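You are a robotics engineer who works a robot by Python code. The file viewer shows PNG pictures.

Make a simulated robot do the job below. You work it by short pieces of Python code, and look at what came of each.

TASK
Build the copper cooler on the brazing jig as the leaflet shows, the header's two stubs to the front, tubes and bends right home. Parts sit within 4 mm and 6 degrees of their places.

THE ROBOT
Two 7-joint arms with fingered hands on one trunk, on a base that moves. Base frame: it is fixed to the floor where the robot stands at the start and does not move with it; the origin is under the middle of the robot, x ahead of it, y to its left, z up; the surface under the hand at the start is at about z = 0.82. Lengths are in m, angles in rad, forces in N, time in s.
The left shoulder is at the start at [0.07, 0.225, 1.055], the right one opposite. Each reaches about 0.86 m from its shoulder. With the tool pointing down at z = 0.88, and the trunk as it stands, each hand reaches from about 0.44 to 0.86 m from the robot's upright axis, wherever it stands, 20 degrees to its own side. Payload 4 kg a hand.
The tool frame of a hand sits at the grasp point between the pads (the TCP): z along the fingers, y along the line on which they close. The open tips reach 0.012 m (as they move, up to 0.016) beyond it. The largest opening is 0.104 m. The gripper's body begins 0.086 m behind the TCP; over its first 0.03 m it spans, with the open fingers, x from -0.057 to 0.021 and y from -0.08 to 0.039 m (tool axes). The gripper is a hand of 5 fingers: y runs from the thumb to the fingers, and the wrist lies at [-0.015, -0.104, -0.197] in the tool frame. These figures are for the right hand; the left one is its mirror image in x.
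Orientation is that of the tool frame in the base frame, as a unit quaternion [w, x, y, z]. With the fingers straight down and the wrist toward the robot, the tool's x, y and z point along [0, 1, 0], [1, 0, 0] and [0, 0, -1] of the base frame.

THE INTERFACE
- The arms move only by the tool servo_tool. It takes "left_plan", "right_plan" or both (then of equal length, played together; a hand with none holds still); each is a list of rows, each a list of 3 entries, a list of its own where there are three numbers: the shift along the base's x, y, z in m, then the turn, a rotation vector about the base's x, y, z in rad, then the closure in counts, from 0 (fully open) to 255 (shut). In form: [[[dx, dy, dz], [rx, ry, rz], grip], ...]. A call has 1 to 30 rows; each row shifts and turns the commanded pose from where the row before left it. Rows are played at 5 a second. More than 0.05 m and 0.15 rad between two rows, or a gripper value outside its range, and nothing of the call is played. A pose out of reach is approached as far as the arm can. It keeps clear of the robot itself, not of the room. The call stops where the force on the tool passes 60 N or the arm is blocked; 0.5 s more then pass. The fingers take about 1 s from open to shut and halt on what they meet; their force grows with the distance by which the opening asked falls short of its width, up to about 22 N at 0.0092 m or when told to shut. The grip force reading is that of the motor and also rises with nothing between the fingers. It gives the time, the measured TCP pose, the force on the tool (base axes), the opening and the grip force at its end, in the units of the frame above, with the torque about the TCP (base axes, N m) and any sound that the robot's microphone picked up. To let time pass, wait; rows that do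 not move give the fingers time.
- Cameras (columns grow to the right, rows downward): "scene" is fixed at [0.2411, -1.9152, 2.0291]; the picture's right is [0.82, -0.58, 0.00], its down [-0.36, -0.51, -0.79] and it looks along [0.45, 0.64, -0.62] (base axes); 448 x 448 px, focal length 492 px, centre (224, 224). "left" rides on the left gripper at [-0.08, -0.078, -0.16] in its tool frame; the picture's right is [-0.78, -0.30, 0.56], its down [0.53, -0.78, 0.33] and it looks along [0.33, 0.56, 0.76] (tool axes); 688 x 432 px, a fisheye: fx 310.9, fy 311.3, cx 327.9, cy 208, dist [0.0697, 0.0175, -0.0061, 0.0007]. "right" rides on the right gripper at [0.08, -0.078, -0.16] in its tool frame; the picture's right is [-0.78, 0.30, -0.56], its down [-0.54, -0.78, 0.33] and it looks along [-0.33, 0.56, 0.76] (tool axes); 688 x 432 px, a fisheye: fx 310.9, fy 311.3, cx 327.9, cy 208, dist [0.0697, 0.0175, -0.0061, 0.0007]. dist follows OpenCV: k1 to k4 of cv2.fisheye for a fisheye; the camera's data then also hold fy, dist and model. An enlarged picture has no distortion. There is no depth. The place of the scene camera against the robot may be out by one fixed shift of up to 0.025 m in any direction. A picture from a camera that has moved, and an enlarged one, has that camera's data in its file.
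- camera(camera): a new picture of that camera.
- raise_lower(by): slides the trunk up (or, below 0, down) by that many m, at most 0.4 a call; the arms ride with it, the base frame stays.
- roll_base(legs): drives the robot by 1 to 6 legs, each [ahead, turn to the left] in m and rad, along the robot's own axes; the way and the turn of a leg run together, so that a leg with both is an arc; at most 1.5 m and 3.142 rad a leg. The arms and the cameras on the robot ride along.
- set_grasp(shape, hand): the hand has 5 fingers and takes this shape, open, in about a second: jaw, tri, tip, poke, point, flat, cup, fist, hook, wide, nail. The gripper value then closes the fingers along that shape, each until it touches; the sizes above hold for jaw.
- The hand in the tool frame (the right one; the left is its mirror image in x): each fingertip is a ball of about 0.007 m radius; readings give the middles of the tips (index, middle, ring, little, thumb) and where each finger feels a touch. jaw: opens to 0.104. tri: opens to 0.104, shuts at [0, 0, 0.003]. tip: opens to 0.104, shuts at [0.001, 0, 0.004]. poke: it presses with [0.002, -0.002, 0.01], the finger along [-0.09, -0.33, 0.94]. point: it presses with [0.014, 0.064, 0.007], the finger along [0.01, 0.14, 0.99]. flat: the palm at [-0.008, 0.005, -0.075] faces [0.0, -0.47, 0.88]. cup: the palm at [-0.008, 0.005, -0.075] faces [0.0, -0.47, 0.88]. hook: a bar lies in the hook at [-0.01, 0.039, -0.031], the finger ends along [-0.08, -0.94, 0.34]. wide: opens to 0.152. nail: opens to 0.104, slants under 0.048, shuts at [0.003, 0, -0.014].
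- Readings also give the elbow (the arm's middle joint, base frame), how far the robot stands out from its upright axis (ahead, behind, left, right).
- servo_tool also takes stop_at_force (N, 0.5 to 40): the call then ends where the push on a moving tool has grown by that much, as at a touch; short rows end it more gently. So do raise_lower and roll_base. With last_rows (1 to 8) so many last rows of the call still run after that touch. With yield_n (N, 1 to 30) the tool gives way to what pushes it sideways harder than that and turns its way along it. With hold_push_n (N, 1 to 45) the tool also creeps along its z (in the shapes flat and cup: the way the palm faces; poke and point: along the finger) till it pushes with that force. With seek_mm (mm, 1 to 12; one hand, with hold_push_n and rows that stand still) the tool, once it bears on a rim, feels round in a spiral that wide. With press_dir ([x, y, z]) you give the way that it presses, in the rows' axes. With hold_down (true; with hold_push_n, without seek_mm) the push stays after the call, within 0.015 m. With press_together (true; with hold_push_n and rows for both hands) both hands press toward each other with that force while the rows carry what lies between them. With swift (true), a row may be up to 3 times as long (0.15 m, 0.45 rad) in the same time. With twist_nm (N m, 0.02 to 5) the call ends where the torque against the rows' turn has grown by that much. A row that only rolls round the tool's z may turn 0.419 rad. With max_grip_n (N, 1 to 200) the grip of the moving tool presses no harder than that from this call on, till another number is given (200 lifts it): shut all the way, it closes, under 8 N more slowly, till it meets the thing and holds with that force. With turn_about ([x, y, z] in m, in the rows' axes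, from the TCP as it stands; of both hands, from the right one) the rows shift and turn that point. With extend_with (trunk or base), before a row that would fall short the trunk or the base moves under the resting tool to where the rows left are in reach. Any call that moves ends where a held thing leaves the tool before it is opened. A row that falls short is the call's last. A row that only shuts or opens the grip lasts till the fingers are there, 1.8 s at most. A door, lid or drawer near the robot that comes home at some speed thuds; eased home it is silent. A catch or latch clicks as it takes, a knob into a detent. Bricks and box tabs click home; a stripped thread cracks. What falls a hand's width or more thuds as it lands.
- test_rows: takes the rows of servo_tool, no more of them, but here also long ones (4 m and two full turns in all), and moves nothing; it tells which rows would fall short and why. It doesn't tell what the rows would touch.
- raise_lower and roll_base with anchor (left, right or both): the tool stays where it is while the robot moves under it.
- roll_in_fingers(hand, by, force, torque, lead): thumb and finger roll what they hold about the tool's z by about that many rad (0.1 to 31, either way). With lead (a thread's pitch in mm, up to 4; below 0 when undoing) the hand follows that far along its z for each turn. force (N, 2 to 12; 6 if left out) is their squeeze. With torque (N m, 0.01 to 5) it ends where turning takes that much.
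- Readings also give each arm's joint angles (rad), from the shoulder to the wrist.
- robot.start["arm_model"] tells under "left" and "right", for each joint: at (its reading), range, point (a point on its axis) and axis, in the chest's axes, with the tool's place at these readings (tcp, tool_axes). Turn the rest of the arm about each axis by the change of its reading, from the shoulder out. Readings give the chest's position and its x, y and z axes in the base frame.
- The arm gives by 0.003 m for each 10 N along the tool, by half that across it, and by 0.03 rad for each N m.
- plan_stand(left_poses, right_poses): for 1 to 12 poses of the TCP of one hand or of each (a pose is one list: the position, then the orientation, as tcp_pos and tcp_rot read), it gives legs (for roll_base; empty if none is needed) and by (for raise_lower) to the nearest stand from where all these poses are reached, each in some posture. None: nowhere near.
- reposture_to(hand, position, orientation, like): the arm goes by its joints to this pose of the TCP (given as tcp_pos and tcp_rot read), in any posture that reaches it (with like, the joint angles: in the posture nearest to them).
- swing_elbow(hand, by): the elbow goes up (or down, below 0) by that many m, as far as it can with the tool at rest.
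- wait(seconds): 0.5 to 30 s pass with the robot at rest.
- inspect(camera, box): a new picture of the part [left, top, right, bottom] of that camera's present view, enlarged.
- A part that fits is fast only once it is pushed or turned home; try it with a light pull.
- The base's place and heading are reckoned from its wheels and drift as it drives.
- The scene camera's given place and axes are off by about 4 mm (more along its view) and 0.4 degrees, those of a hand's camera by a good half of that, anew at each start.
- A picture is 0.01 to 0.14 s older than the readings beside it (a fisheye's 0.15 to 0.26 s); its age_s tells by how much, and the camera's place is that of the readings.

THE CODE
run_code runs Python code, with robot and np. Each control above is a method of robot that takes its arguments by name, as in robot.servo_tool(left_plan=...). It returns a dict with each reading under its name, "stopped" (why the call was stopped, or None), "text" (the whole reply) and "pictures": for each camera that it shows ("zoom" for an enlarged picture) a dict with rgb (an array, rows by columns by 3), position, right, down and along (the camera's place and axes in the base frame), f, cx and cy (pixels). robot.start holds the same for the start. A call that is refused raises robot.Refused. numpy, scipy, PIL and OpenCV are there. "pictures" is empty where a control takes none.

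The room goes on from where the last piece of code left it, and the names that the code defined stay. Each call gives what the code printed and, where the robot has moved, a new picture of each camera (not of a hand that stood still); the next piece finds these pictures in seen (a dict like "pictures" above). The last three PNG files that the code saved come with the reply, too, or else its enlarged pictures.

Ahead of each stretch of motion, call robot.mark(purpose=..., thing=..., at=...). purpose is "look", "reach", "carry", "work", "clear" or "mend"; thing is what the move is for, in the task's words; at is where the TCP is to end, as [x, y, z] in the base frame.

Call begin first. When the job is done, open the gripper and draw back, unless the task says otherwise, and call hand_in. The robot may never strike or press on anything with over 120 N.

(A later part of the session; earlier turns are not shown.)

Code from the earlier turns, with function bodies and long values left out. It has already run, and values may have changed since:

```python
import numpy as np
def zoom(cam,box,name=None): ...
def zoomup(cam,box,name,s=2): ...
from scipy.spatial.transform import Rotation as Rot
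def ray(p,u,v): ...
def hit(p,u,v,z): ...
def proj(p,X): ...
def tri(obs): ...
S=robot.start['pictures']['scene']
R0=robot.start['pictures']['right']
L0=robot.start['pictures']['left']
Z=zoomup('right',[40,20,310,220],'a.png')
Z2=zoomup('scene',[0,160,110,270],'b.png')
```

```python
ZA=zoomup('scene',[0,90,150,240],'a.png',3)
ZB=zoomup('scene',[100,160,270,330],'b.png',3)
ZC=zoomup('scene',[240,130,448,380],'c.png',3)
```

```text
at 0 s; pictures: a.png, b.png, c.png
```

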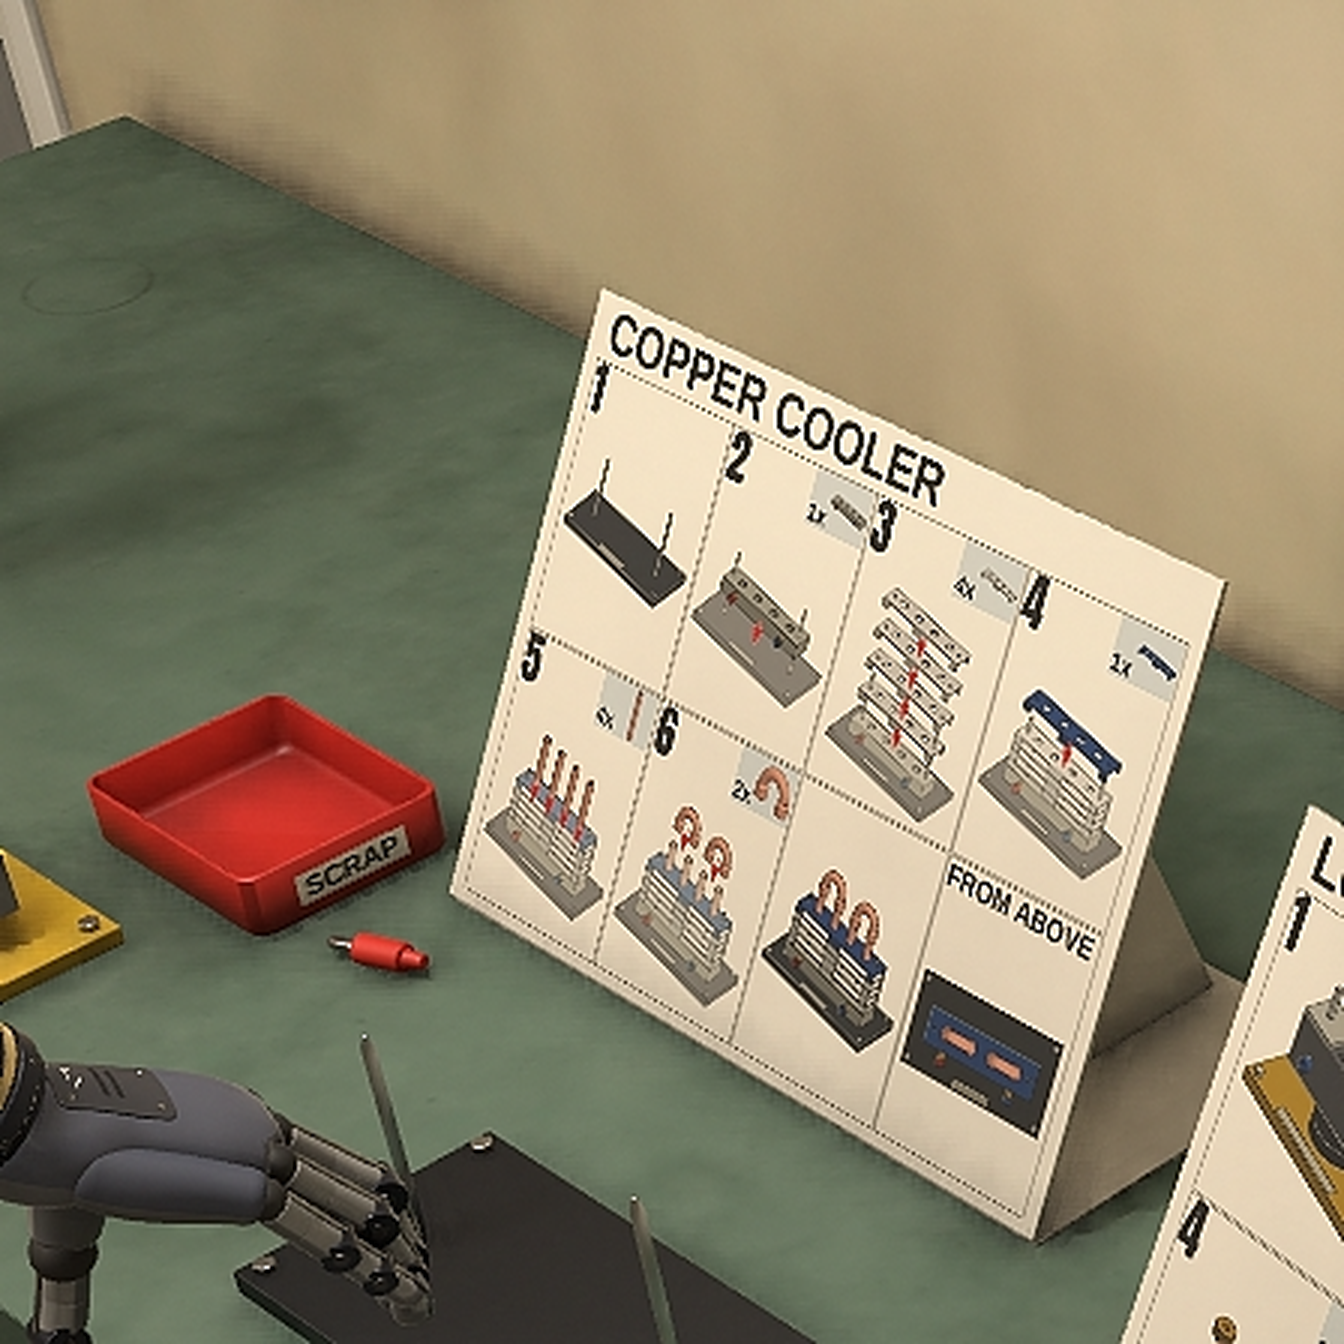

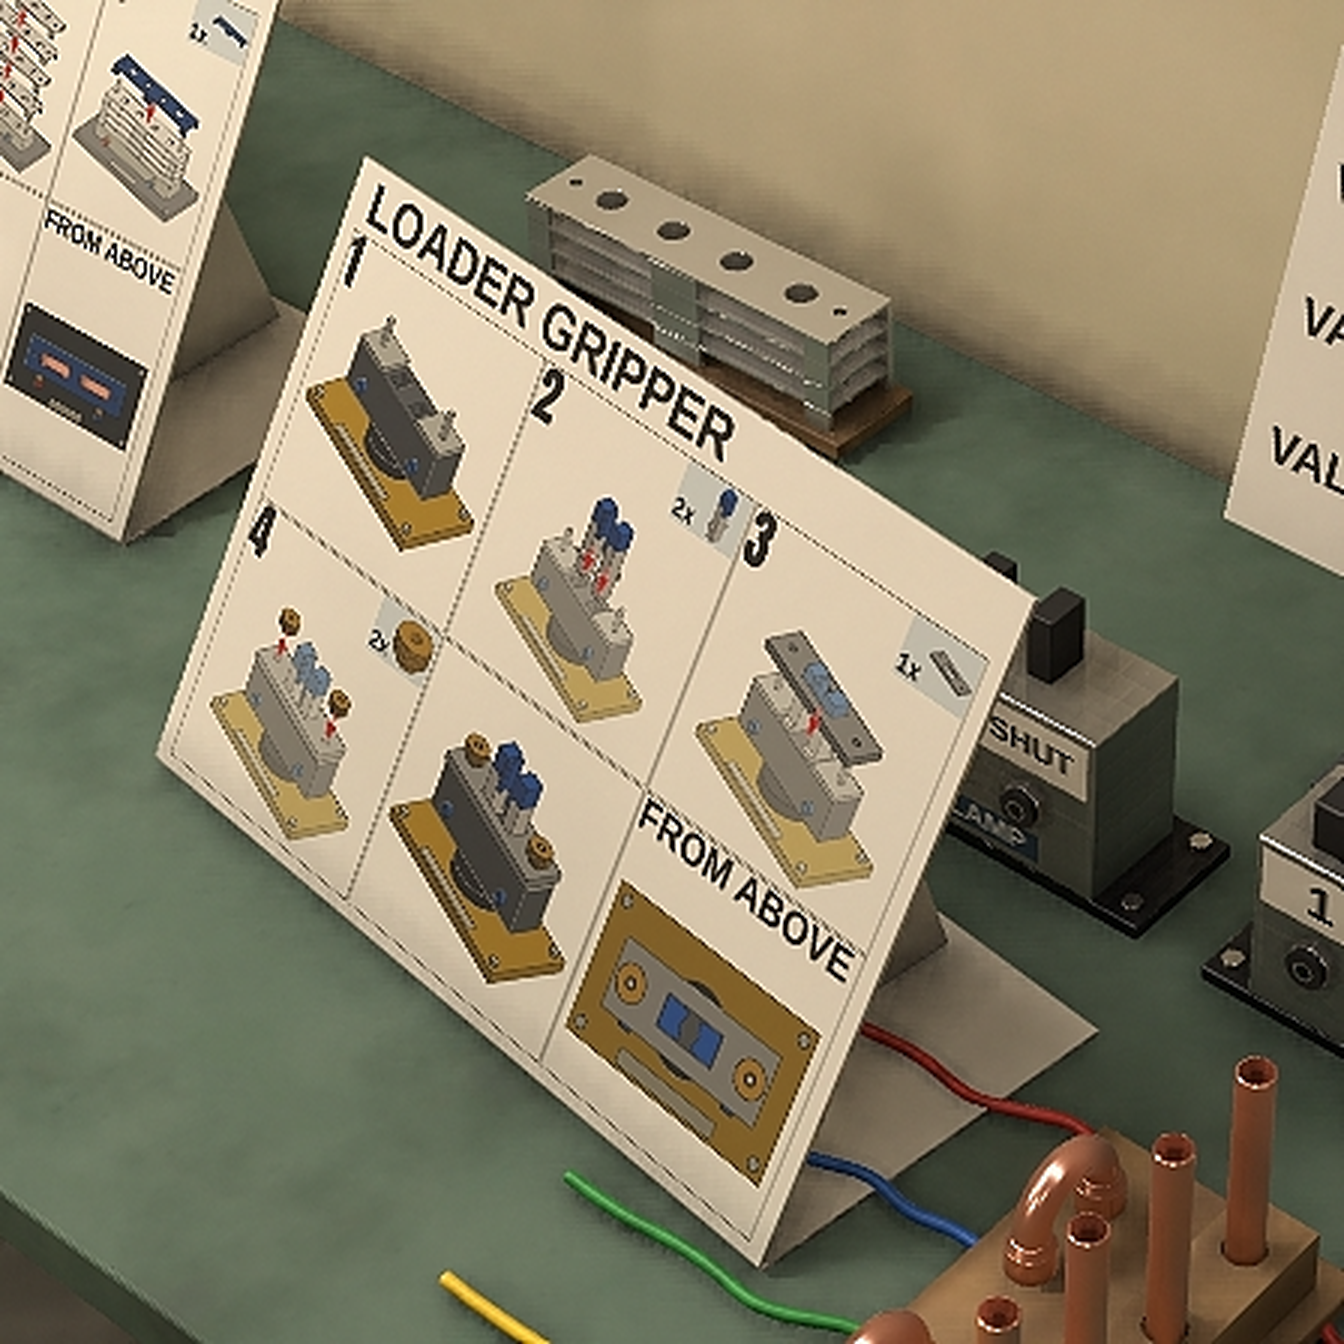

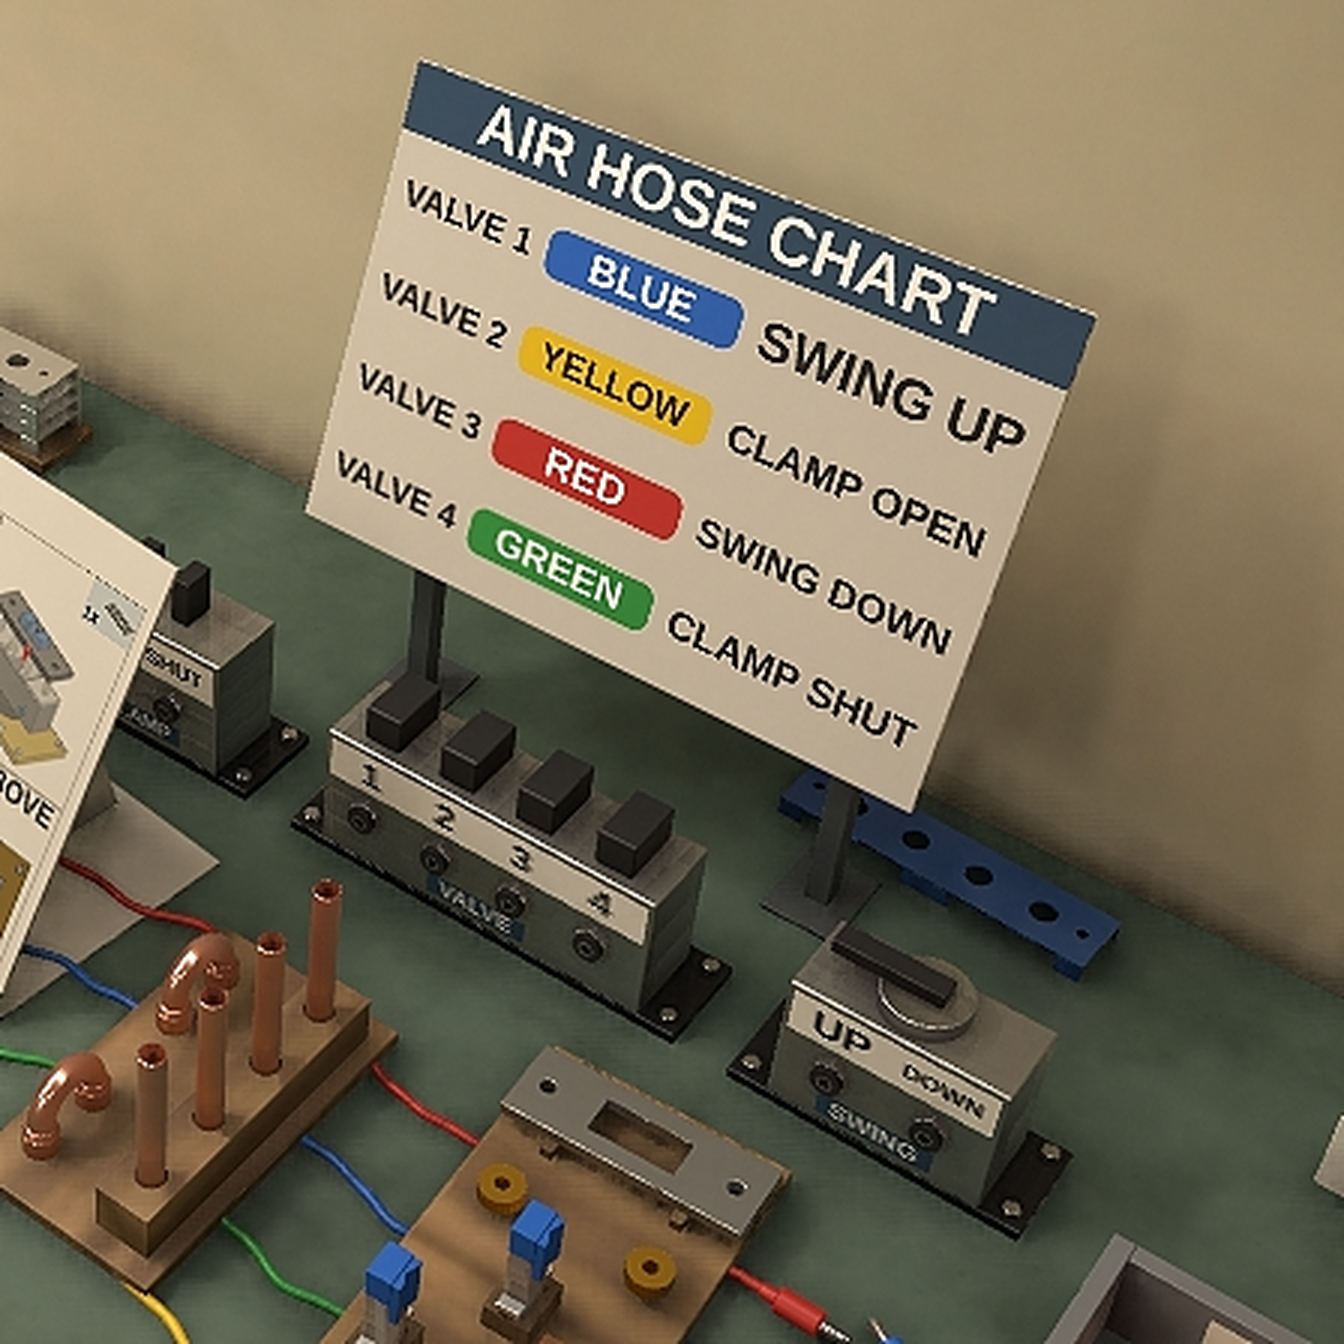

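```python
ZD=zoomup('scene',[0,230,220,448],'a.png',2)
ZE=zoomup('right',[0,180,360,432],'b.png',1)
ZF=zoomup('left',[480,0,688,380],'c.png',1)
```

```text
at 0 s; pictures: a.png, b.png, c.png
```

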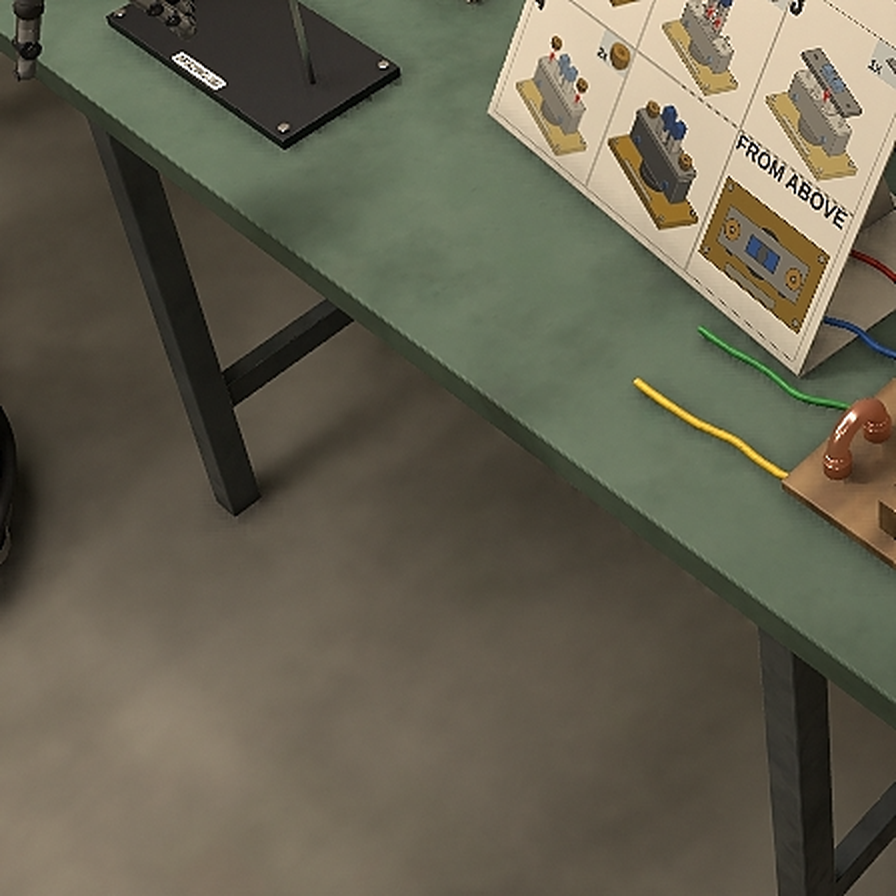

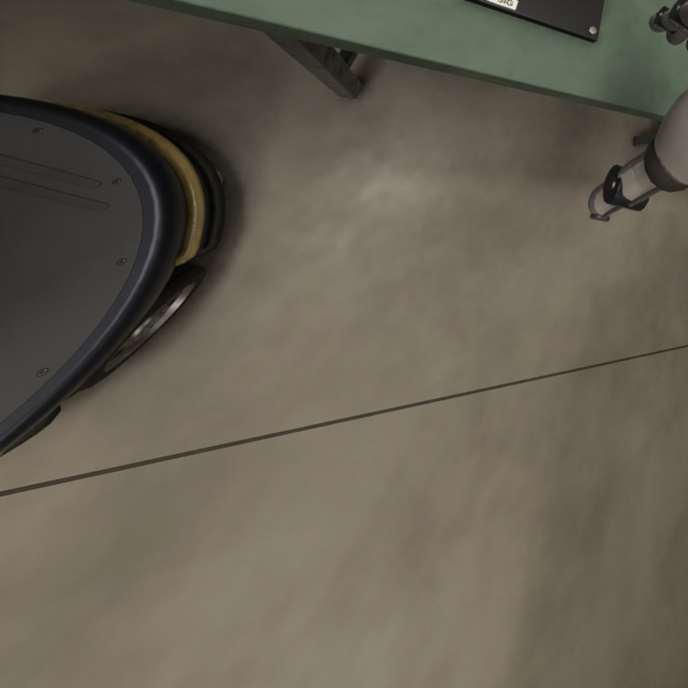

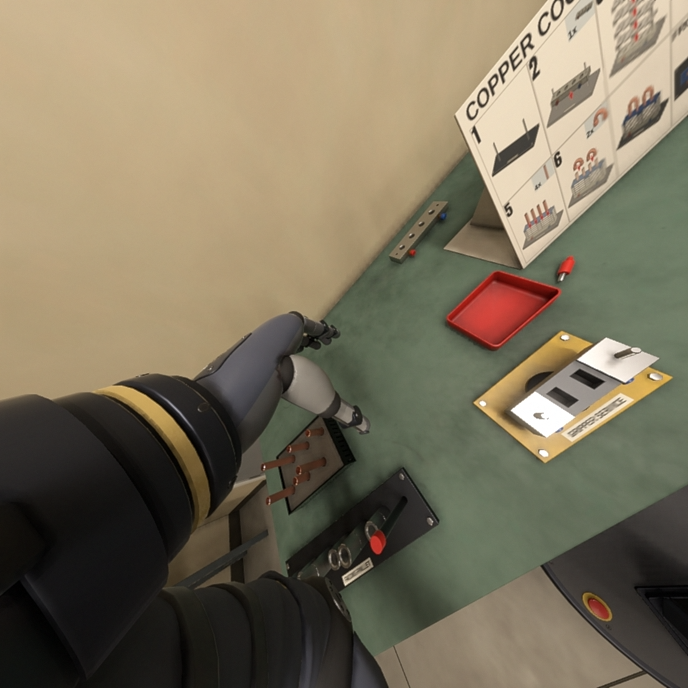

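```python
def sc(u,v,s): return ((u+0.5)/s-0.5,(v+0.5)/s-0.5)
ZFin_s=zoom('scene',[155,165,225,235]); ZFin_r=zoom('right',[300,0,420,90]); ZH=zoom('left',[390,0,510,90])
pairs=[ # right zoom (x2), scene zoom(x2)
 ('pinL',Z,(539,355),2,Z2,(331,371),2),
 ('pinR',Z,(1327,757),2,Z2,(578,518),2),
 ('boltFL',Z,(308,769),2,Z2,(240,578),2),
 ('boltBL',Z,(517,491),2,Z2,(438,467),2),
 ('boltBR',Z,(1284,861),2,Z2,(767,682),2),
 ('boltFR',Z,(1239,1101),2,Z2,(568,807),2),
 ('pinRbase',Z,(1179,945),2,Z2,(626,718),2),
 ('leafR',Z,(1272,652),2,ZA,(1035,1240),3),
 ('finhole',ZFin_r,(1023,413),2,ZFin_s,(656,441),2),
 ('finH4',ZFin_r,(934,336),2,ZFin_s,(593,410),2),
 ('finH3',ZFin_r,(777,198),2,ZFin_s,(489,358),2),
 ('finH2',ZFin_r,(608,51),2,ZFin_s,(386,309),2),
 ('board',ZFin_r,(892,762),2,ZFin_s,(654,657),2),
 ('leafTL',ZF,(455,114),1,ZA,(603,289),3),
 ('leafBL',ZF,(524,268),1,ZA,(450,892),3),
 ('bolt',ZF,(566,339),1,ZA,(89,922),3),
]
from scipy.optimize import least_squares
def shifted(p,x):
    q=dict(p); R=Rot.from_rotvec(x[3:6]).as_matrix()
    q['position']=p['position']+x[:3]
    for k in('right','down','along'): q[k]=R@p[k]
    return q
def res(x):
    r=[]
    for n,p,a,s,q,b,t in pairs:
        q2=shifted(q,x)
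        d1=ray(p,*sc(*a,s)); d2=ray(q2,*sc(*b,t)); nn=np.cross(d1,d2); nn/=np.linalg.norm(nn)
        r.append((q2['position']-p['position'])@nn/0.002)
    # the table height
    for i in (7,14):
        n,p,a,s,q,b,t=pairs[i]
        X,_=tri([(p,*sc(*a,s)),(shifted(q,x),*sc(*b,t))]); r.append((X[2]-0.822)/0.004)
    return np.r_[r,x[:3]/0.015,x[3:]/0.005]
sol=least_squares(res,np.zeros(6)); xs=sol.x; print(xs,sol.fun)
for n,p,a,s,q,b,t in pairs:
    X,r=tri([(p,*sc(*a,s)),(shifted(q,xs),*sc(*b,t))]); print(n,X,np.round(r,4))
```

```text
[-0.004  -0.021   0.0022 -0.0023 -0.0057 -0.0043] [-0.2119  0.1133  0.7774  0.2672  0.0098  0.6561  0.6937  0.0655 -0.4549 -0.3866 -0.3029 -0.4685  0.5431 -0.0528 -1.6196 -0.0825 -0.1864  1.2463
 -0.2687 -1.399   0.1489 -0.4547 -1.1335 -0.8501]
pinL [ 0.5495 -0.315   0.9355] [0.0002 0.0002]
pinR [ 0.5978 -0.4978  0.9444] [0.0001 0.0001]
boltFL [ 0.4871 -0.296   0.8276] [0.0008 0.0008]
boltBL [ 0.5953 -0.2663  0.8284] [0.0003 0.0003]
boltBR [ 0.6598 -0.515   0.8319] [0. 0.]
boltFR [ 0.5522 -0.5447  0.832 ] [0.0007 0.0007]
pinRbase [ 0.5976 -0.498   0.8282] [0.0007 0.0007]
leafR [ 0.7699 -0.4635  0.8213] [0.0001 0.0001]
finhole [ 1.1222 -0.5794  0.8849] [0.0005 0.0005]
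finH4 [ 1.1153 -0.5539  0.8849] [0.0004 0.0004]
finH3 [ 1.1037 -0.511   0.885 ] [0.0003 0.0003]
finH2 [ 1.0917 -0.468   0.8849] [0.0005 0.0005]
board [ 1.1026 -0.6056  0.8233] [0.0005 0.0005]
leafTL [ 0.7993 -0.0205  1.0873] [0.0001 0.0001]
leafBL [ 0.6558 -0.0616  0.827 ] [0.0016 0.0016]
bolt [0.5029 0.0016 0.8327] [0.0001 0.0001]
at 0 s; pictures: 022_zoom.png, 023_zoom.png, 024_zoom.png
```

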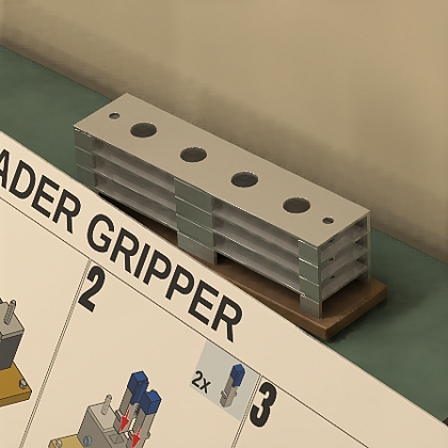

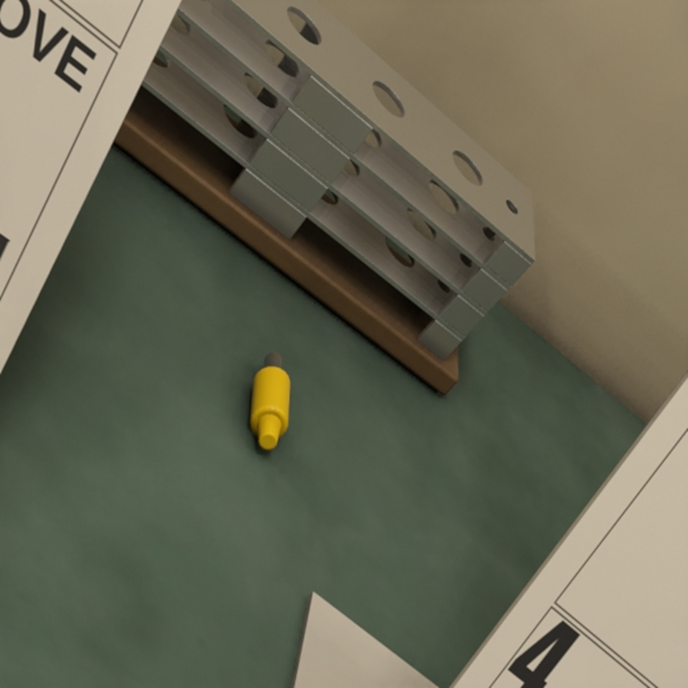

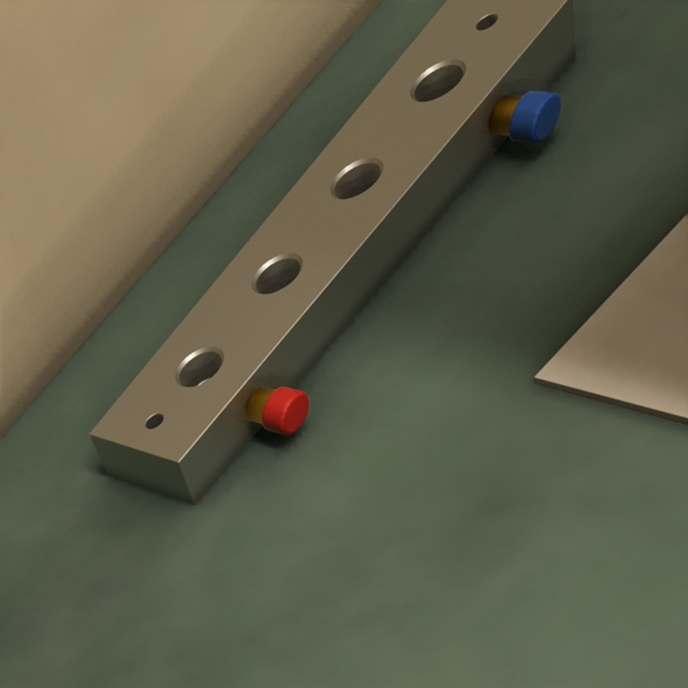

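```python
TH=0.260
Rb=Rot.from_euler('z',TH).as_matrix()
def toB(X): return Rb.T@np.array(X)
def frB(X): return Rb@np.array(X)
def hs(p,u,v,s,z): return toB(hit(shifted(p,xs),*sc(u,v,s),z))
def hh(p,u,v,s,z): return toB(hit(p,*sc(u,v,s),z))
def hplane(p,u,v,s,axis,val,scene=True):
    q=shifted(p,xs) if scene else p
    o=toB(q['position']); d=toB(ray(q,*sc(u,v,s))); return o+d*(val-o[axis])/d[axis]
zt=0.818
for n,p,a,s,q,b,t in pairs:
    X,r=tri([(p,*sc(*a,s)),(shifted(q,xs),*sc(*b,t))]); print(n,toB(X))
print('cooler TR',hs(ZA,1226,581,3,1.087),'BR',hs(ZA,1035,1240,3,zt),'BL',hs(ZA,450,892,3,zt),'back base',hh(ZH,535,380,1,zt))
print('loader BL',hs(ZB,157,758,3,zt),'BR',hs(ZB,762,1266,3,zt),'TL',hs(ZB,365,157,3,1.087),'TR',hs(ZB,1035,600,3,1.087),'back',hs(ZB,1098,1030,3,zt))
X,r=tri([(R0,466,1),(shifted(ZB,xs),*sc(365,157,3))]); print('loader TL tri',toB(X),r)
print('wall',hs(ZB,300,30,3,zt),hs(ZB,1200,465,3,zt),hh(ZH,370,5,1,zt),hh(ZH,5,430,1,zt),hs(ZC,1330,985,3,zt))
print('edge',hh(Z,10,1045,2,zt),hh(Z,1370,1340,2,zt),hs(ZD,890,685,2,zt))
print('leg1',hs(ZD,237,516,2,0),hs(ZD,260,496,2,0),hs(ZD,217,503,2,0),'leg2',hplane(ZD,810,880,2,0,0.33),hplane(ZD,778,880,2,0,0.33))
print('chart posts',hs(ZC,820,897,3,zt),hs(ZC,425,682,3,zt))
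for n,(u,v) in dict(TL=(419,60),TR=(1096,316),BR=(913,811),BL=(306,511)).items(): print('chart',n,hplane(ZC,u,v,3,0,0.80))
for n,(u,v) in dict(hl=(173,236),h2=(374,349),h3=(504,423),h4=(638,499),hr=(720,545),cFL=(92,262),cFR=(718,618),cBR=(802,524)).items():
    if 'ZBl' not in globals(): ZBl=zoom('scene',[335,255,415,335])
    print('blue',n,hs(ZBl,u,v,2,zt+0.0145))
print('swing base',hs(ZC,728,1070,3,zt),hs(ZC,1018,1235,3,zt),hs(ZC,1072,1158,3,zt))
for n,(u,v) in dict(TFL=(793,982),TFR=(998,1098),TBR=(1056,1034)).items(): print('swing',n,hplane(ZC,u,v,3,0,0.68 if n!='TBR' else 0.74))
print('valve base',hs(ZC,292,826,3,zt),hs(ZC,675,1038,3,zt),hs(ZC,732,972,3,zt))
print('clamp base',hs(ZC,247,797,3,zt),hs(ZC,307,738,3,zt))
for zz in (0.842,0.846):
  print('hdr',zz,[hh(ZH,u,v,2,zz) for u,v in [(309,842),(973,44),(181,871),(358,923)]], 'bottom',hh(ZH,389,1007,2,zt))
print('fin',[hs(ZFin_s,u,v,2,0.885) for u,v in [(228,231),(656,441),(147,253),(254,186),(740,422),(637,492)]])
print('rack',hs(ZC,143,1290,3,zt),hs(ZC,397,1037,3,zt+.008),hs(ZC,0,1180,3,zt+.008))
ZRk=zoomup('scene',[185,285,285,385],'a.png',3)
print('base',[hh(ZF,u,v,1,0.3) for u,v in [(542,568),(600,608),(640,590),(688,497)]])
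```

```text
pinL [ 0.45   -0.4457  0.9355]
pinR [ 0.4497 -0.6347  0.9444]
boltFL [ 0.3946 -0.4113  0.8276]
boltBL [ 0.5068 -0.4104  0.8284]
boltBR [ 0.5052 -0.6673  0.8319]
boltFR [ 0.3936 -0.6684  0.832 ]
pinRbase [ 0.4495 -0.6349  0.8282]
leafR [ 0.6249 -0.6459  0.8213]
finhole [ 0.9356 -0.8484  0.8849]
finH4 [ 0.9354 -0.822   0.8849]
finH3 [ 0.9353 -0.7776  0.885 ]
finH2 [ 0.9347 -0.7329  0.8849]
board [ 0.9099 -0.8687  0.8233]
leafTL [ 0.7672 -0.2252  1.0873]
leafBL [ 0.6179 -0.2281  0.827 ]
bolt [ 0.4864 -0.1277  0.8327]
cooler TR [ 0.7725 -0.6474  1.087 ] BR [ 0.6273 -0.6424  0.818 ] BL [ 0.6226 -0.2161  0.818 ] back base [ 0.8153 -0.2281  0.818 ]
loader BL [ 0.5312 -0.779   0.818 ] BR [ 0.4849 -1.2007  0.818 ] TL [ 0.6765 -0.8004  1.087 ] TR [ 0.6285 -1.2212  1.087 ] back [ 0.6756 -1.2229  0.818 ]
loader TL tri [ 0.6766 -0.8002  1.0855] [np.float64(0.0011309666504847268), np.float64(0.0011309666504849595)]
wall [ 1.0161 -0.347   0.818 ] [ 1.0226 -1.015   0.818 ] [ 1.0225 -0.366   0.818 ] [ 1.0197 -0.1389  0.818 ] [ 1.0267 -1.8013  0.818 ]
edge [ 0.3097 -0.3966  0.818 ] [ 0.3236 -0.7417  0.818 ] [ 0.3226 -1.4307  0.818 ]
leg1 [ 0.3858 -0.3308  0.    ] [ 0.4219 -0.3274  0.    ] [ 0.3816 -0.2958  0.    ] leg2 [ 0.33   -1.3379  0.4352] [ 0.33   -1.2999  0.389 ]
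chart posts [ 0.8932 -1.5294  0.818 ] [ 0.8993 -1.2248  0.818 ]
chart TL [ 0.8    -1.2439  1.3442]
chart TR [ 0.8    -1.6252  1.3456]
chart BR [ 0.8    -1.601   1.0096]
chart BL [ 0.8    -1.187   1.0078]
blue hl [ 0.9675 -1.4869  0.8325]
blue h2 [ 0.9629 -1.5575  0.8325]
blue h3 [ 0.9596 -1.6016  0.8325]
blue h4 [ 0.9564 -1.6458  0.8325]
blue hr [ 0.9547 -1.6721  0.8325]
blue cFL [ 0.9411 -1.4733  0.8325]
blue cFR [ 0.9275 -1.6836  0.8325]
blue cBR [ 0.9781 -1.6871  0.8325]
swing base [ 0.7346 -1.5547  0.818 ] [ 0.7354 -1.7357  0.818 ] [ 0.804  -1.7363  0.818 ]
swing TFL [ 0.68   -1.5996  0.9737]
swing TFR [ 0.68   -1.7163  0.9711]
swing TBR [ 0.74   -1.7205  0.9694]
valve base [ 0.7303 -1.2386  0.818 ] [ 0.7357 -1.5185  0.818 ] [ 0.8029 -1.5184  0.818 ]
clamp base [ 0.7326 -1.2002  0.818 ] [ 0.8025 -1.1965  0.818 ]
hdr 0.842 [array([ 0.923 , -0.1532,  0.842 ]), array([ 0.9335, -0.3379,  0.842 ]), array([ 0.946 , -0.1383,  0.842 ]), array([ 0.8971, -0.142 ,  0.842 ])] bottom [ 0.8981 -0.1421  0.818 ]
hdr 0.846 [array([ 0.9187, -0.1509,  0.846 ]), array([ 0.9291, -0.3338,  0.846 ]), array([ 0.9416, -0.1361,  0.846 ]), array([ 0.8931, -0.1398,  0.846 ])] bottom [ 0.8981 -0.1421  0.818 ]
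fin [array([ 0.9337, -0.6627,  0.885 ]), array([ 0.9349, -0.849 ,  0.885 ]), array([ 0.9073, -0.6516,  0.885 ]), array([ 0.9587, -0.6504,  0.885 ]), array([ 0.9597, -0.8624,  0.885 ]), array([ 0.9105, -0.8626,  0.885 ])]
rack [ 0.3987 -1.389   0.818 ] [ 0.6246 -1.3955  0.826 ] [ 0.3986 -1.2857  0.826 ]
base [array([0.0827, 0.2545, 0.3   ]), array([-0.0054,  0.2043,  0.3   ]), array([-0.0048,  0.0968,  0.3   ]), array([ 0.077 , -0.1595,  0.3   ])]
at 0 s; pictures: a.png
```

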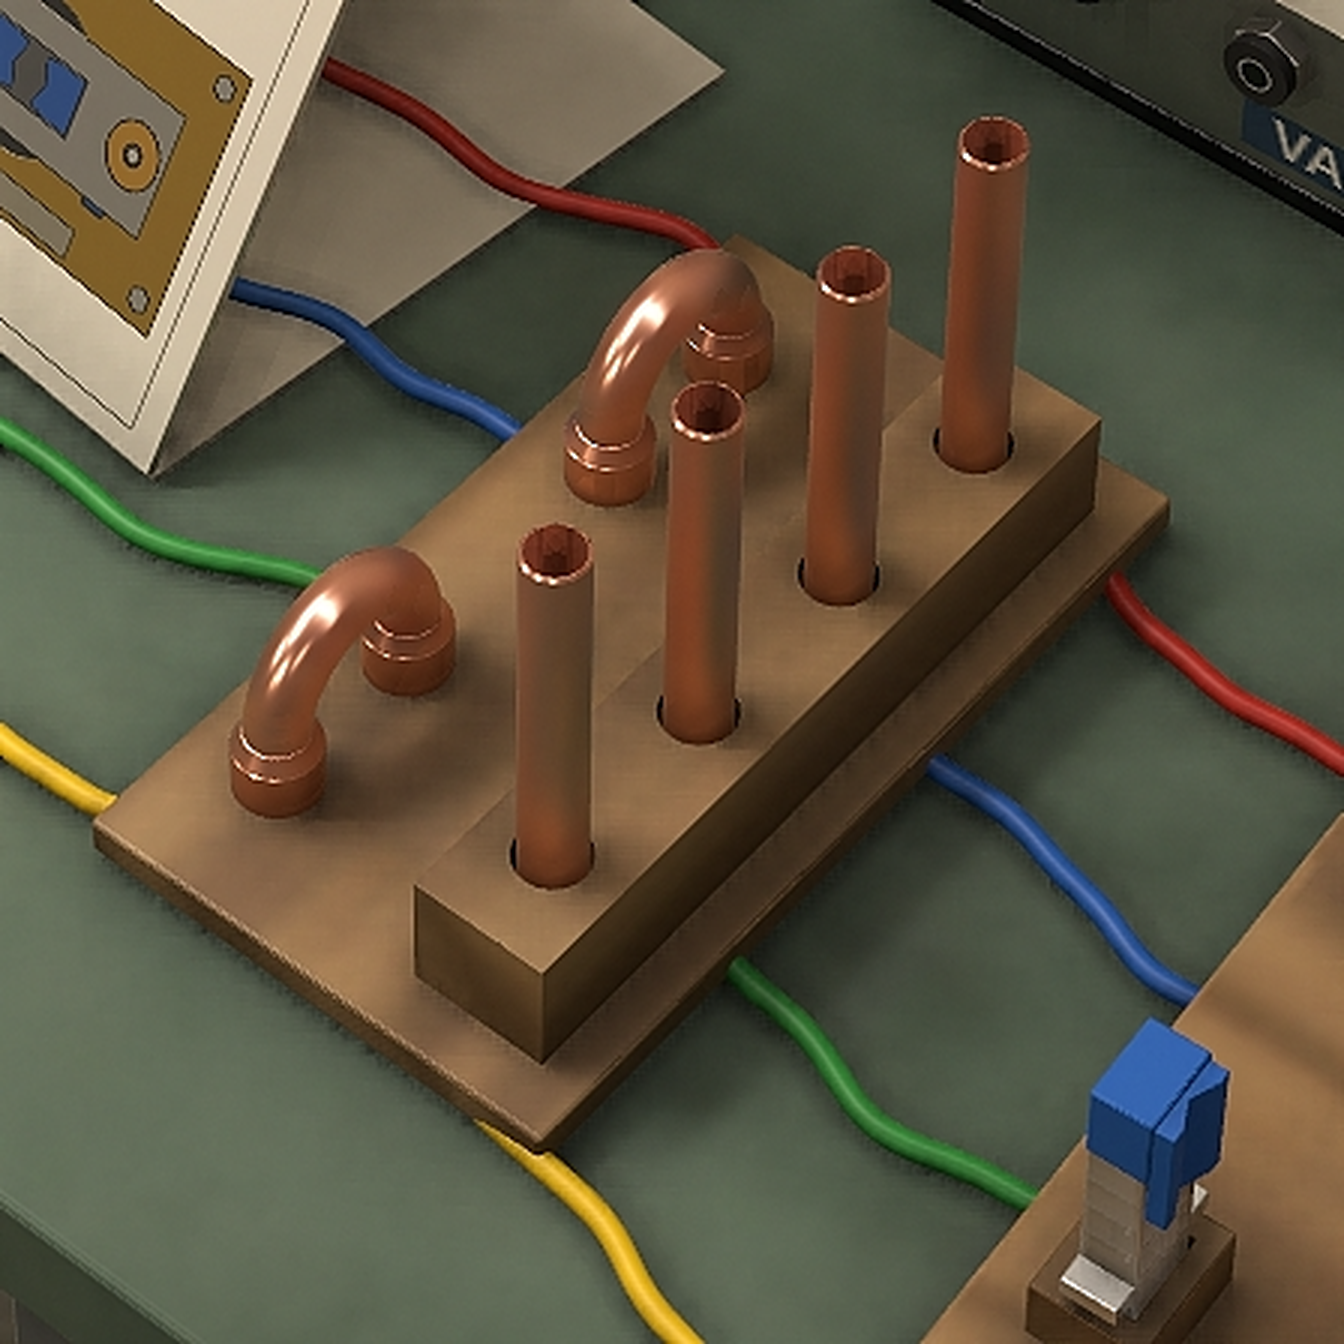

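```python
for n,(u,v) in dict(TL=(419,60),TR=(1096,316),BR=(913,811),BL=(306,511)).items(): print('chart',n,hplane(ZC,u,v,3,0,0.88),hplane(ZC,u,v,3,0,0.95))
print('post top',hplane(ZBl,230,228,2,0,0.885),hplane(ZBl,190,487,2,2,zt+0.004),hplane(ZBl,141,463,2,2,zt+0.004),hplane(ZBl,208,467,2,2,zt+0.004))
print('foot',[hplane(ZBl,u,v,2,2,zt+0.004) for u,v in [(51,486),(303,438)]])
print('leg2',hplane(ZD,810,880,2,0,0.385),hplane(ZD,778,880,2,0,0.385))
print('floor seen',[hh(ZE,u,v,1,0) for u,v in [(0,687),(344,687),(687,687),(687,300)]])
AM=robot.start['arm_model']
def fk(hand,q):
    m=AM[hand]; R=np.eye(3); t=np.zeros(3); pts=[]; axes=[]
    for i in range(7):
        p=np.array(m['point'][i]); ax=np.array(m['axis'][i]); ax=ax/np.linalg.norm(ax)
        pts.append(R@p+t); axes.append(R@ax)
        Ri=Rot.from_rotvec(ax*(q[i]-m['at'][i])).as_matrix()
        t=t+R@(p-Ri@p); R=R@Ri
    return R@np.array(m['tcp'])+t, R@np.array(m['tool_axes']).T, np.array(pts), np.array(axes)
print(fk('left',robot.start['left_joint angles']))
r=robot.test_rows(left_plan=[[[0.1,-0.1,-0.1],[0,0,0.5],0]])
print(r)
r=robot.test_rows(left_plan=[[[-0.3,-0.28,-0.25],[0,0,0.],0]])
print(r['text'])
```

```text
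chart TL [ 0.88   -1.1924  1.2928] [ 0.95   -1.1473  1.2477]
chart TR [ 0.88   -1.6022  1.2942] [ 0.95   -1.5821  1.2493]
chart BR [ 0.88   -1.5762  0.9331] [ 0.95   -1.5545  0.8661]
chart BL [ 0.88   -1.1313  0.9311] [ 0.95   -1.0825  0.8641]
post top [ 0.885  -1.5325  0.9256] [ 0.8856 -1.5386  0.822 ] [ 0.8849 -1.5226  0.822 ] [ 0.8964 -1.5388  0.822 ]
foot [array([ 0.8592, -1.5066,  0.822 ]), array([ 0.9256, -1.555 ,  0.822 ])]
leg2 [ 0.385  -1.2833  0.2886] [ 0.385  -1.2419  0.2382]
floor seen [array([-0.4978, -0.2807,  0.    ]), array([-0.6628, -0.7318,  0.    ]), array([-0.9755, -1.5866,  0.    ]), array([-0.1456, -1.5518,  0.    ])]
(array([0.5345, 0.2871, 0.03  ]), array([[-0.0011,  1.    , -0.0013],
       [ 1.    ,  0.0011,  0.0002],
       [ 0.0002, -0.0013, -1.    ]]), array([[ 0.0699,  0.1551,  0.0001],
       [ 0.0699,  0.2251,  0.0001],
       [ 0.139 ,  0.2952, -0.0099],
       [ 0.3105,  0.4512, -0.0172],
       [ 0.3595,  0.4117,  0.062 ],
       [ 0.4303,  0.3019,  0.2274],
       [ 0.4633,  0.302 ,  0.1835]]), array([[ 0.    , -1.    ,  0.0001],
       [ 0.1412,  0.0001,  0.99  ],
       [-0.699 , -0.7082,  0.0998],
       [ 0.5156, -0.5956, -0.6159],
       [-0.3358,  0.5209, -0.7848],
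       [-0.4596, -0.8178, -0.3462],
       [-0.6008, -0.0008,  0.7994]]))
{'stopped': None, 'text': 'every row is in reach\nleft fingertips at the last pose, as now bent (base frame): [[0.688, 0.21, 0.982], [0.681, 0.225, 0.981], [0.674, 0.24, 0.985], [0.664, 0.252, 1.004], [0.583, 0.159, 0.983]]', 'every row is in reach': '', 'left fingertips at the last pose, as now bent (base frame)': [[0.688, 0.21, 0.982], [0.681, 0.225, 0.981], [0.674, 0.24, 0.985], [0.664, 0.252, 1.004], [0.583, 0.159, 0.983]], 'pictures': {}}
left hand would fall short: row 1 (row 1: joint 4 at its end (1 is at the shoulder); short by 0.229 m and 0.0 rad; the last pose is in reach with the trunk moved by 0.2 m; with extend_with the robot looks for a place from which the rows are in reach)
left fingertips at the last pose, as now bent (base frame): [[0.293, 0.001, 0.832], [0.294, 0.018, 0.831], [0.295, 0.035, 0.835], [0.292, 0.05, 0.854], [0.176, 0.007, 0.833]]
at 0 s; pictures: scene
```

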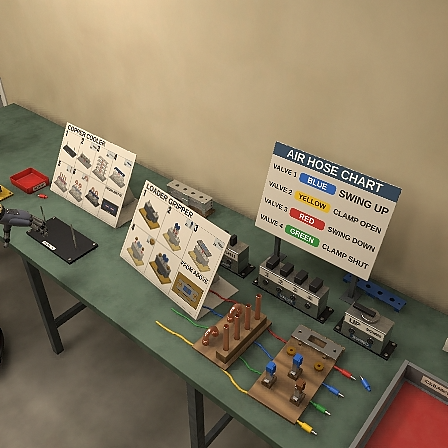

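```python
from scipy.spatial import cKDTree
def quad(P,Q,Rr,Sx,n=40):
    P,Q,Rr,Sx=map(np.array,(P,Q,Rr,Sx)); u=np.linspace(0,1,n)[:,None,None]; v=np.linspace(0,1,n)[None,:,None]
    return ((P*(1-u)+Q*u)*(1-v)+(Sx*(1-u)+Rr*u)*v).reshape(-1,3)
def box(lo,hi,st=0.012):
    g=np.meshgrid(*[np.linspace(l,h,max(2,int((h-l)/st)+1)) for l,h in zip(lo,hi)]); return np.stack([x.ravel() for x in g],1)
OB={'cooler':np.r_[quad([.622,-.222,.82],[.625,-.648,.82],[.773,-.648,1.088],[.77,-.222,1.088]),quad([.81,-.30,.82],[.81,-.57,.82],[.735,-.57,1.02],[.735,-.30,1.02],20)],
 'loader':quad([.531,-.779,.82],[.485,-1.205,.82],[.629,-1.225,1.088],[.677,-.80,1.088]),
 'chart':np.r_[quad([.88,-1.13,.93],[.88,-1.577,.93],[.975,-1.577,1.24],[.975,-1.13,1.24]),box([.884,-1.54,.82],[.90,-1.52,.95])],
 'valves':np.r_[box([.735,-1.72,.82],[.80,-1.57,.95]),box([.735,-1.5,.82],[.80,-1.25,.94]),box([.735,-1.18,.82],[.8,-1.03,.95])],
 'wall':quad([1.02,0.3,.82],[1.02,-2,.82],[1.02,-2,1.5],[1.02,0.3,1.5],150),
 'grip':box([.37,-.08,.82],[.5,.10,.95]),
}
TREES={k:cKDTree(v) for k,v in OB.items()}
def toolR(psi=0,lean=0,pitch=0):
    # tool frame in bench axes: fingers down, closing line along a, yaw psi, wrist leaning to +b by lean
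    R0_=np.array([[0,1,0],[1,0,0],[0,0,-1.]]).T
    return Rot.from_euler('z',psi).as_matrix()@Rot.from_euler('y',-pitch).as_matrix()@Rot.from_euler('x',-lean).as_matrix()@R0_
def chestT(st): # st=(a,b,heading,zchest)
    return Rot.from_euler('z',st[2]).as_matrix(),np.array([st[0],st[1],st[3]])
def ik(hand,st,p,R,q0,elbz=None,w=0.02):
    C,c=chestT(st); pc=C.T@(np.array(p)-c); Rc=C.T@R
    rg=np.array(AM[hand]['range']); q=np.clip(np.array(q0,float),rg[:,0]+1e-3,rg[:,1]-1e-3)
    for it in range(150):
        t,Rt,pts,ax=fk(hand,q)
        e=np.r_[pc-t,0.3*Rot.from_matrix(Rc@Rt.T).as_rotvec()]
        J=np.r_[np.cross(ax,t-pts).T,0.3*ax.T]
        if elbz is not None:
            Je=np.cross(ax,pts[3]-pts).T[2]; Je[3:]=0
            e=np.r_[e,w*(elbz-st[3]-pts[3][2])]; J=np.r_[J,w*Je[None]]
        dq=np.linalg.solve(J.T@J+1e-4*np.eye(7),J.T@e); dq*=min(1,0.3/max(1e-9,np.abs(dq).max()))
        q=np.clip(q+dq,rg[:,0],rg[:,1])
        if np.abs(dq).max()<2e-4: break
    return q,np.linalg.norm(e[:6])
def arm_pts(hand,st,q):
    C,c=chestT(st); t,Rt,pts,ax=fk(hand,q)
    return (C@pts.T).T+c, C@t+c, C@Rt
def body_spheres(hand,t,Rt):
    m=-1 if hand=='left' else 1
    L=[([0.08*m,-0.078,-0.16],0.03),([0.045*m,-0.09,-0.175],0.03),([-0.015*m,-0.104,-0.197],0.055),([-0.015*m,-0.06,-0.138],0.047),([-0.017*m,-0.02,-0.10],0.043),([-0.017*m,0.015,-0.075],0.04)]
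    return [(t+Rt@np.array(p),r) for p,r in L]
def clear(hand,st,q):
    P,t,Rt=arm_pts(hand,st,q)
    sp=[(P[1]+(P[3]-P[1])*s,0.06) for s in np.linspace(0,1,12)]+[(P[3]+(P[5]-P[3])*s,0.052) for s in np.linspace(0,1,14)]+body_spheres(hand,t,Rt)
    X=np.array([s[0] for s in sp]); r=np.array([s[1] for s in sp])
    return {k:round(float((T.query(X)[0]-r).min()),3) for k,T in TREES.items()}
qL=np.array(robot.start['left_joint angles']); qR=np.array(robot.start['right_joint angles'])
for st in [(0.04,-0.05,-1.05,1.2),(0.06,-0.07,-1.05,1.2),(0.07,-0.04,-0.9,1.2),(0.07,-0.04,-0.9,1.28)]:
  print(st)
  for lean in (0,0.3):
    for ez in (1.0,1.3):
        q,e=ik('left',st,[0.928,-0.245,0.834],toolR(0.055,lean),qL,ez)
        P,t,Rt=arm_pts('left',st,q)
        print(' hdr',lean,ez,round(e,4),np.round(q,2),P[3],{k:v for k,v in clear('left',st,q).items() if v<0.1})
        q,e=ik('left',st,[0.45,-0.54,0.84],toolR(0,lean),q,ez)
        P,t,Rt=arm_pts('left',st,q)
        print('   jig',round(e,4),np.round(q,2),P[3],{k:v for k,v in clear('left',st,q).items() if v<0.1})
```

```text
(0.04, -0.05, -1.05, 1.2)
 hdr 0 1.0 0.0 [ 0.89  0.62  0.1   0.58 -0.08 -1.04  0.65] [ 0.547  -0.0938  1.0467] {'cooler': -0.027, 'wall': 0.038, 'grip': 0.048}
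   jig 0.0 [ 0.77 -0.04 -0.64  1.17 -0.25 -1.83  1.49] [ 0.3678 -0.2213  0.9761] {'grip': 0.062}
 hdr 0 1.3 0.0079 [ 1.53  0.79 -2.57  0.58  1.85 -0.61  1.11] [ 0.5856 -0.0932  1.1725] {'cooler': -0.032, 'wall': 0.039}
   jig 0.0123 [ 1.76 -0.09 -2.57  1.17  1.66 -1.12  2.28] [ 0.3976 -0.3003  1.2454] {}
 hdr 0.3 1.0 0.0 [ 0.67  0.7   0.15  0.79  0.29 -0.95  0.68] [ 0.5413 -0.0406  1.0158] {'cooler': 0.024, 'wall': 0.039, 'grip': 0.018}
   jig 0.0 [ 0.86  0.28 -1.07  1.45  0.15 -1.7   2.  ] [ 0.4582 -0.1792  0.997 ] {'grip': 0.046}
 hdr 0.3 1.3 0.0111 [ 1.6   0.95 -2.57  0.79  1.79 -0.32  1.28] [ 0.5974 -0.0433  1.1882] {'cooler': 0.018, 'wall': 0.04}
   jig 0.012 [ 1.81  0.01 -2.57  1.45  1.27 -0.98  2.79] [ 0.4248 -0.2841  1.2621] {}
(0.06, -0.07, -1.05, 1.2)
 hdr 0 1.0 0.0 [ 0.7   0.67  0.08  0.85  0.04 -1.17  0.69] [ 0.5582 -0.0741  1.0148] {'cooler': -0.02, 'wall': 0.038, 'grip': 0.027}
   jig 0.0 [ 0.84  0.1  -0.92  1.29  0.05 -1.93  1.71] [ 0.4317 -0.2305  0.9895] {'grip': 0.074}
 hdr 0 1.3 0.0117 [ 1.65  0.9  -2.57  0.85  1.55 -0.61  1.36] [ 0.6153 -0.0778  1.2001] {'cooler': -0.029, 'wall': 0.039}
   jig 0.0108 [ 1.8  -0.09 -2.57  1.3   1.64 -1.12  2.38] [ 0.4153 -0.3189  1.259 ] {}
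 hdr 0.3 1.0 0.0 [ 0.5   0.78  0.09  0.99  0.4  -1.    0.8 ] [ 0.5559 -0.0149  1.0036] {'cooler': 0.029, 'wall': 0.039, 'grip': 0.018}
   jig 0.0 [ 0.86  0.31 -1.14  1.55  0.19 -1.76  2.08] [ 0.4871 -0.1921  0.9991] {'grip': 0.058}
 hdr 0.3 1.3 0.0135 [ 1.69  1.05 -2.57  0.99  1.4  -0.33  1.6 ] [ 0.6205 -0.0288  1.2039] {'cooler': 0.019, 'wall': 0.04}
   jig 0.0103 [ 1.84 -0.   -2.57  1.55  1.24 -1.01  2.89] [ 0.4407 -0.3043  1.2707] {}
(0.07, -0.04, -0.9, 1.2)
 hdr 0 1.0 0.0 [ 0.98  0.43 -0.06  0.57 -0.13 -1.07  0.73] [ 0.5586 -0.0734  1.0485] {'cooler': -0.022, 'wall': 0.038, 'grip': 0.055}
   jig 0.0 [ 0.8  -0.39 -0.48  0.88 -0.55 -1.68  1.42] [ 0.327  -0.217   1.0021] {'grip': 0.075}
 hdr 0 1.3 0.0083 [ 1.53  0.56 -2.57  0.57  1.82 -0.66  1.19] [ 0.5964 -0.0749  1.1705] {'cooler': -0.028, 'wall': 0.04}
   jig 0.013 [ 1.67 -0.36 -2.57  0.89  1.77 -1.16  2.13] [ 0.3812 -0.2722  1.2144] {}
 hdr 0.3 1.0 0.0 [ 0.78  0.55 -0.07  0.82  0.23 -0.97  0.79] [ 0.5555 -0.015   1.0128] {'cooler': 0.029, 'wall': 0.039, 'grip': 0.024}
   jig 0.0 [ 0.86 -0.02 -1.05  1.24  0.02 -1.65  1.91] [ 0.4304 -0.1703  0.9925] {'grip': 0.034}
 hdr 0.3 1.3 0.0124 [ 1.6   0.72 -2.57  0.82  1.65 -0.35  1.49] [ 0.6129 -0.0243  1.1915] {'cooler': 0.02, 'wall': 0.041}
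   jig 0.0132 [ 1.78 -0.27 -2.57  1.24  1.44 -0.95  2.67] [ 0.4066 -0.2604  1.2476] {}
(0.07, -0.04, -0.9, 1.28)
 hdr 0 1.0 0.0139 [ 1.13  0.39 -0.4   0.03  0.05 -0.69  0.86] [ 0.5598 -0.107   1.1651] {'cooler': -0.033, 'wall': 0.048}
   jig 0.6762 [ 1.58 -0.4  -0.93  0.03 -0.95  1.1  -3.  ] [ 0.362 -0.277  1.296] {}
 hdr 0 1.3 0.0206 [ 1.14  0.4  -2.03  0.03  1.67 -0.66  0.89] [ 0.5513 -0.1027  1.1421] {'cooler': -0.026, 'wall': 0.049}
   jig 0.3274 [ 1.49 -0.32 -2.57  0.83  1.6  -1.13 -3.  ] [ 0.3929 -0.266   1.2373] {}
 hdr 0.3 1.0 0.0001 [ 0.84  0.42  0.18  0.47  0.02 -0.69  0.66] [ 0.5458 -0.0539  1.0958] {'cooler': 0.02, 'wall': 0.039, 'grip': 0.093}
   jig 0.0 [ 0.51 -0.35 -0.4   1.04 -0.7  -1.3   1.58] [ 0.2994 -0.1602  1.0212] {'grip': 0.068}
 hdr 0.3 1.3 0.0001 [ 1.28  0.61 -2.43  0.47  1.92 -0.3   1.19] [ 0.5923 -0.0497  1.1864] {'cooler': 0.02, 'wall': 0.039}
   jig 0.0104 [ 1.52 -0.27 -2.57  1.04  1.29 -0.96  2.67] [ 0.4081 -0.2619  1.2485] {}
at 0 s; pictures: none, as the robot has not moved
```

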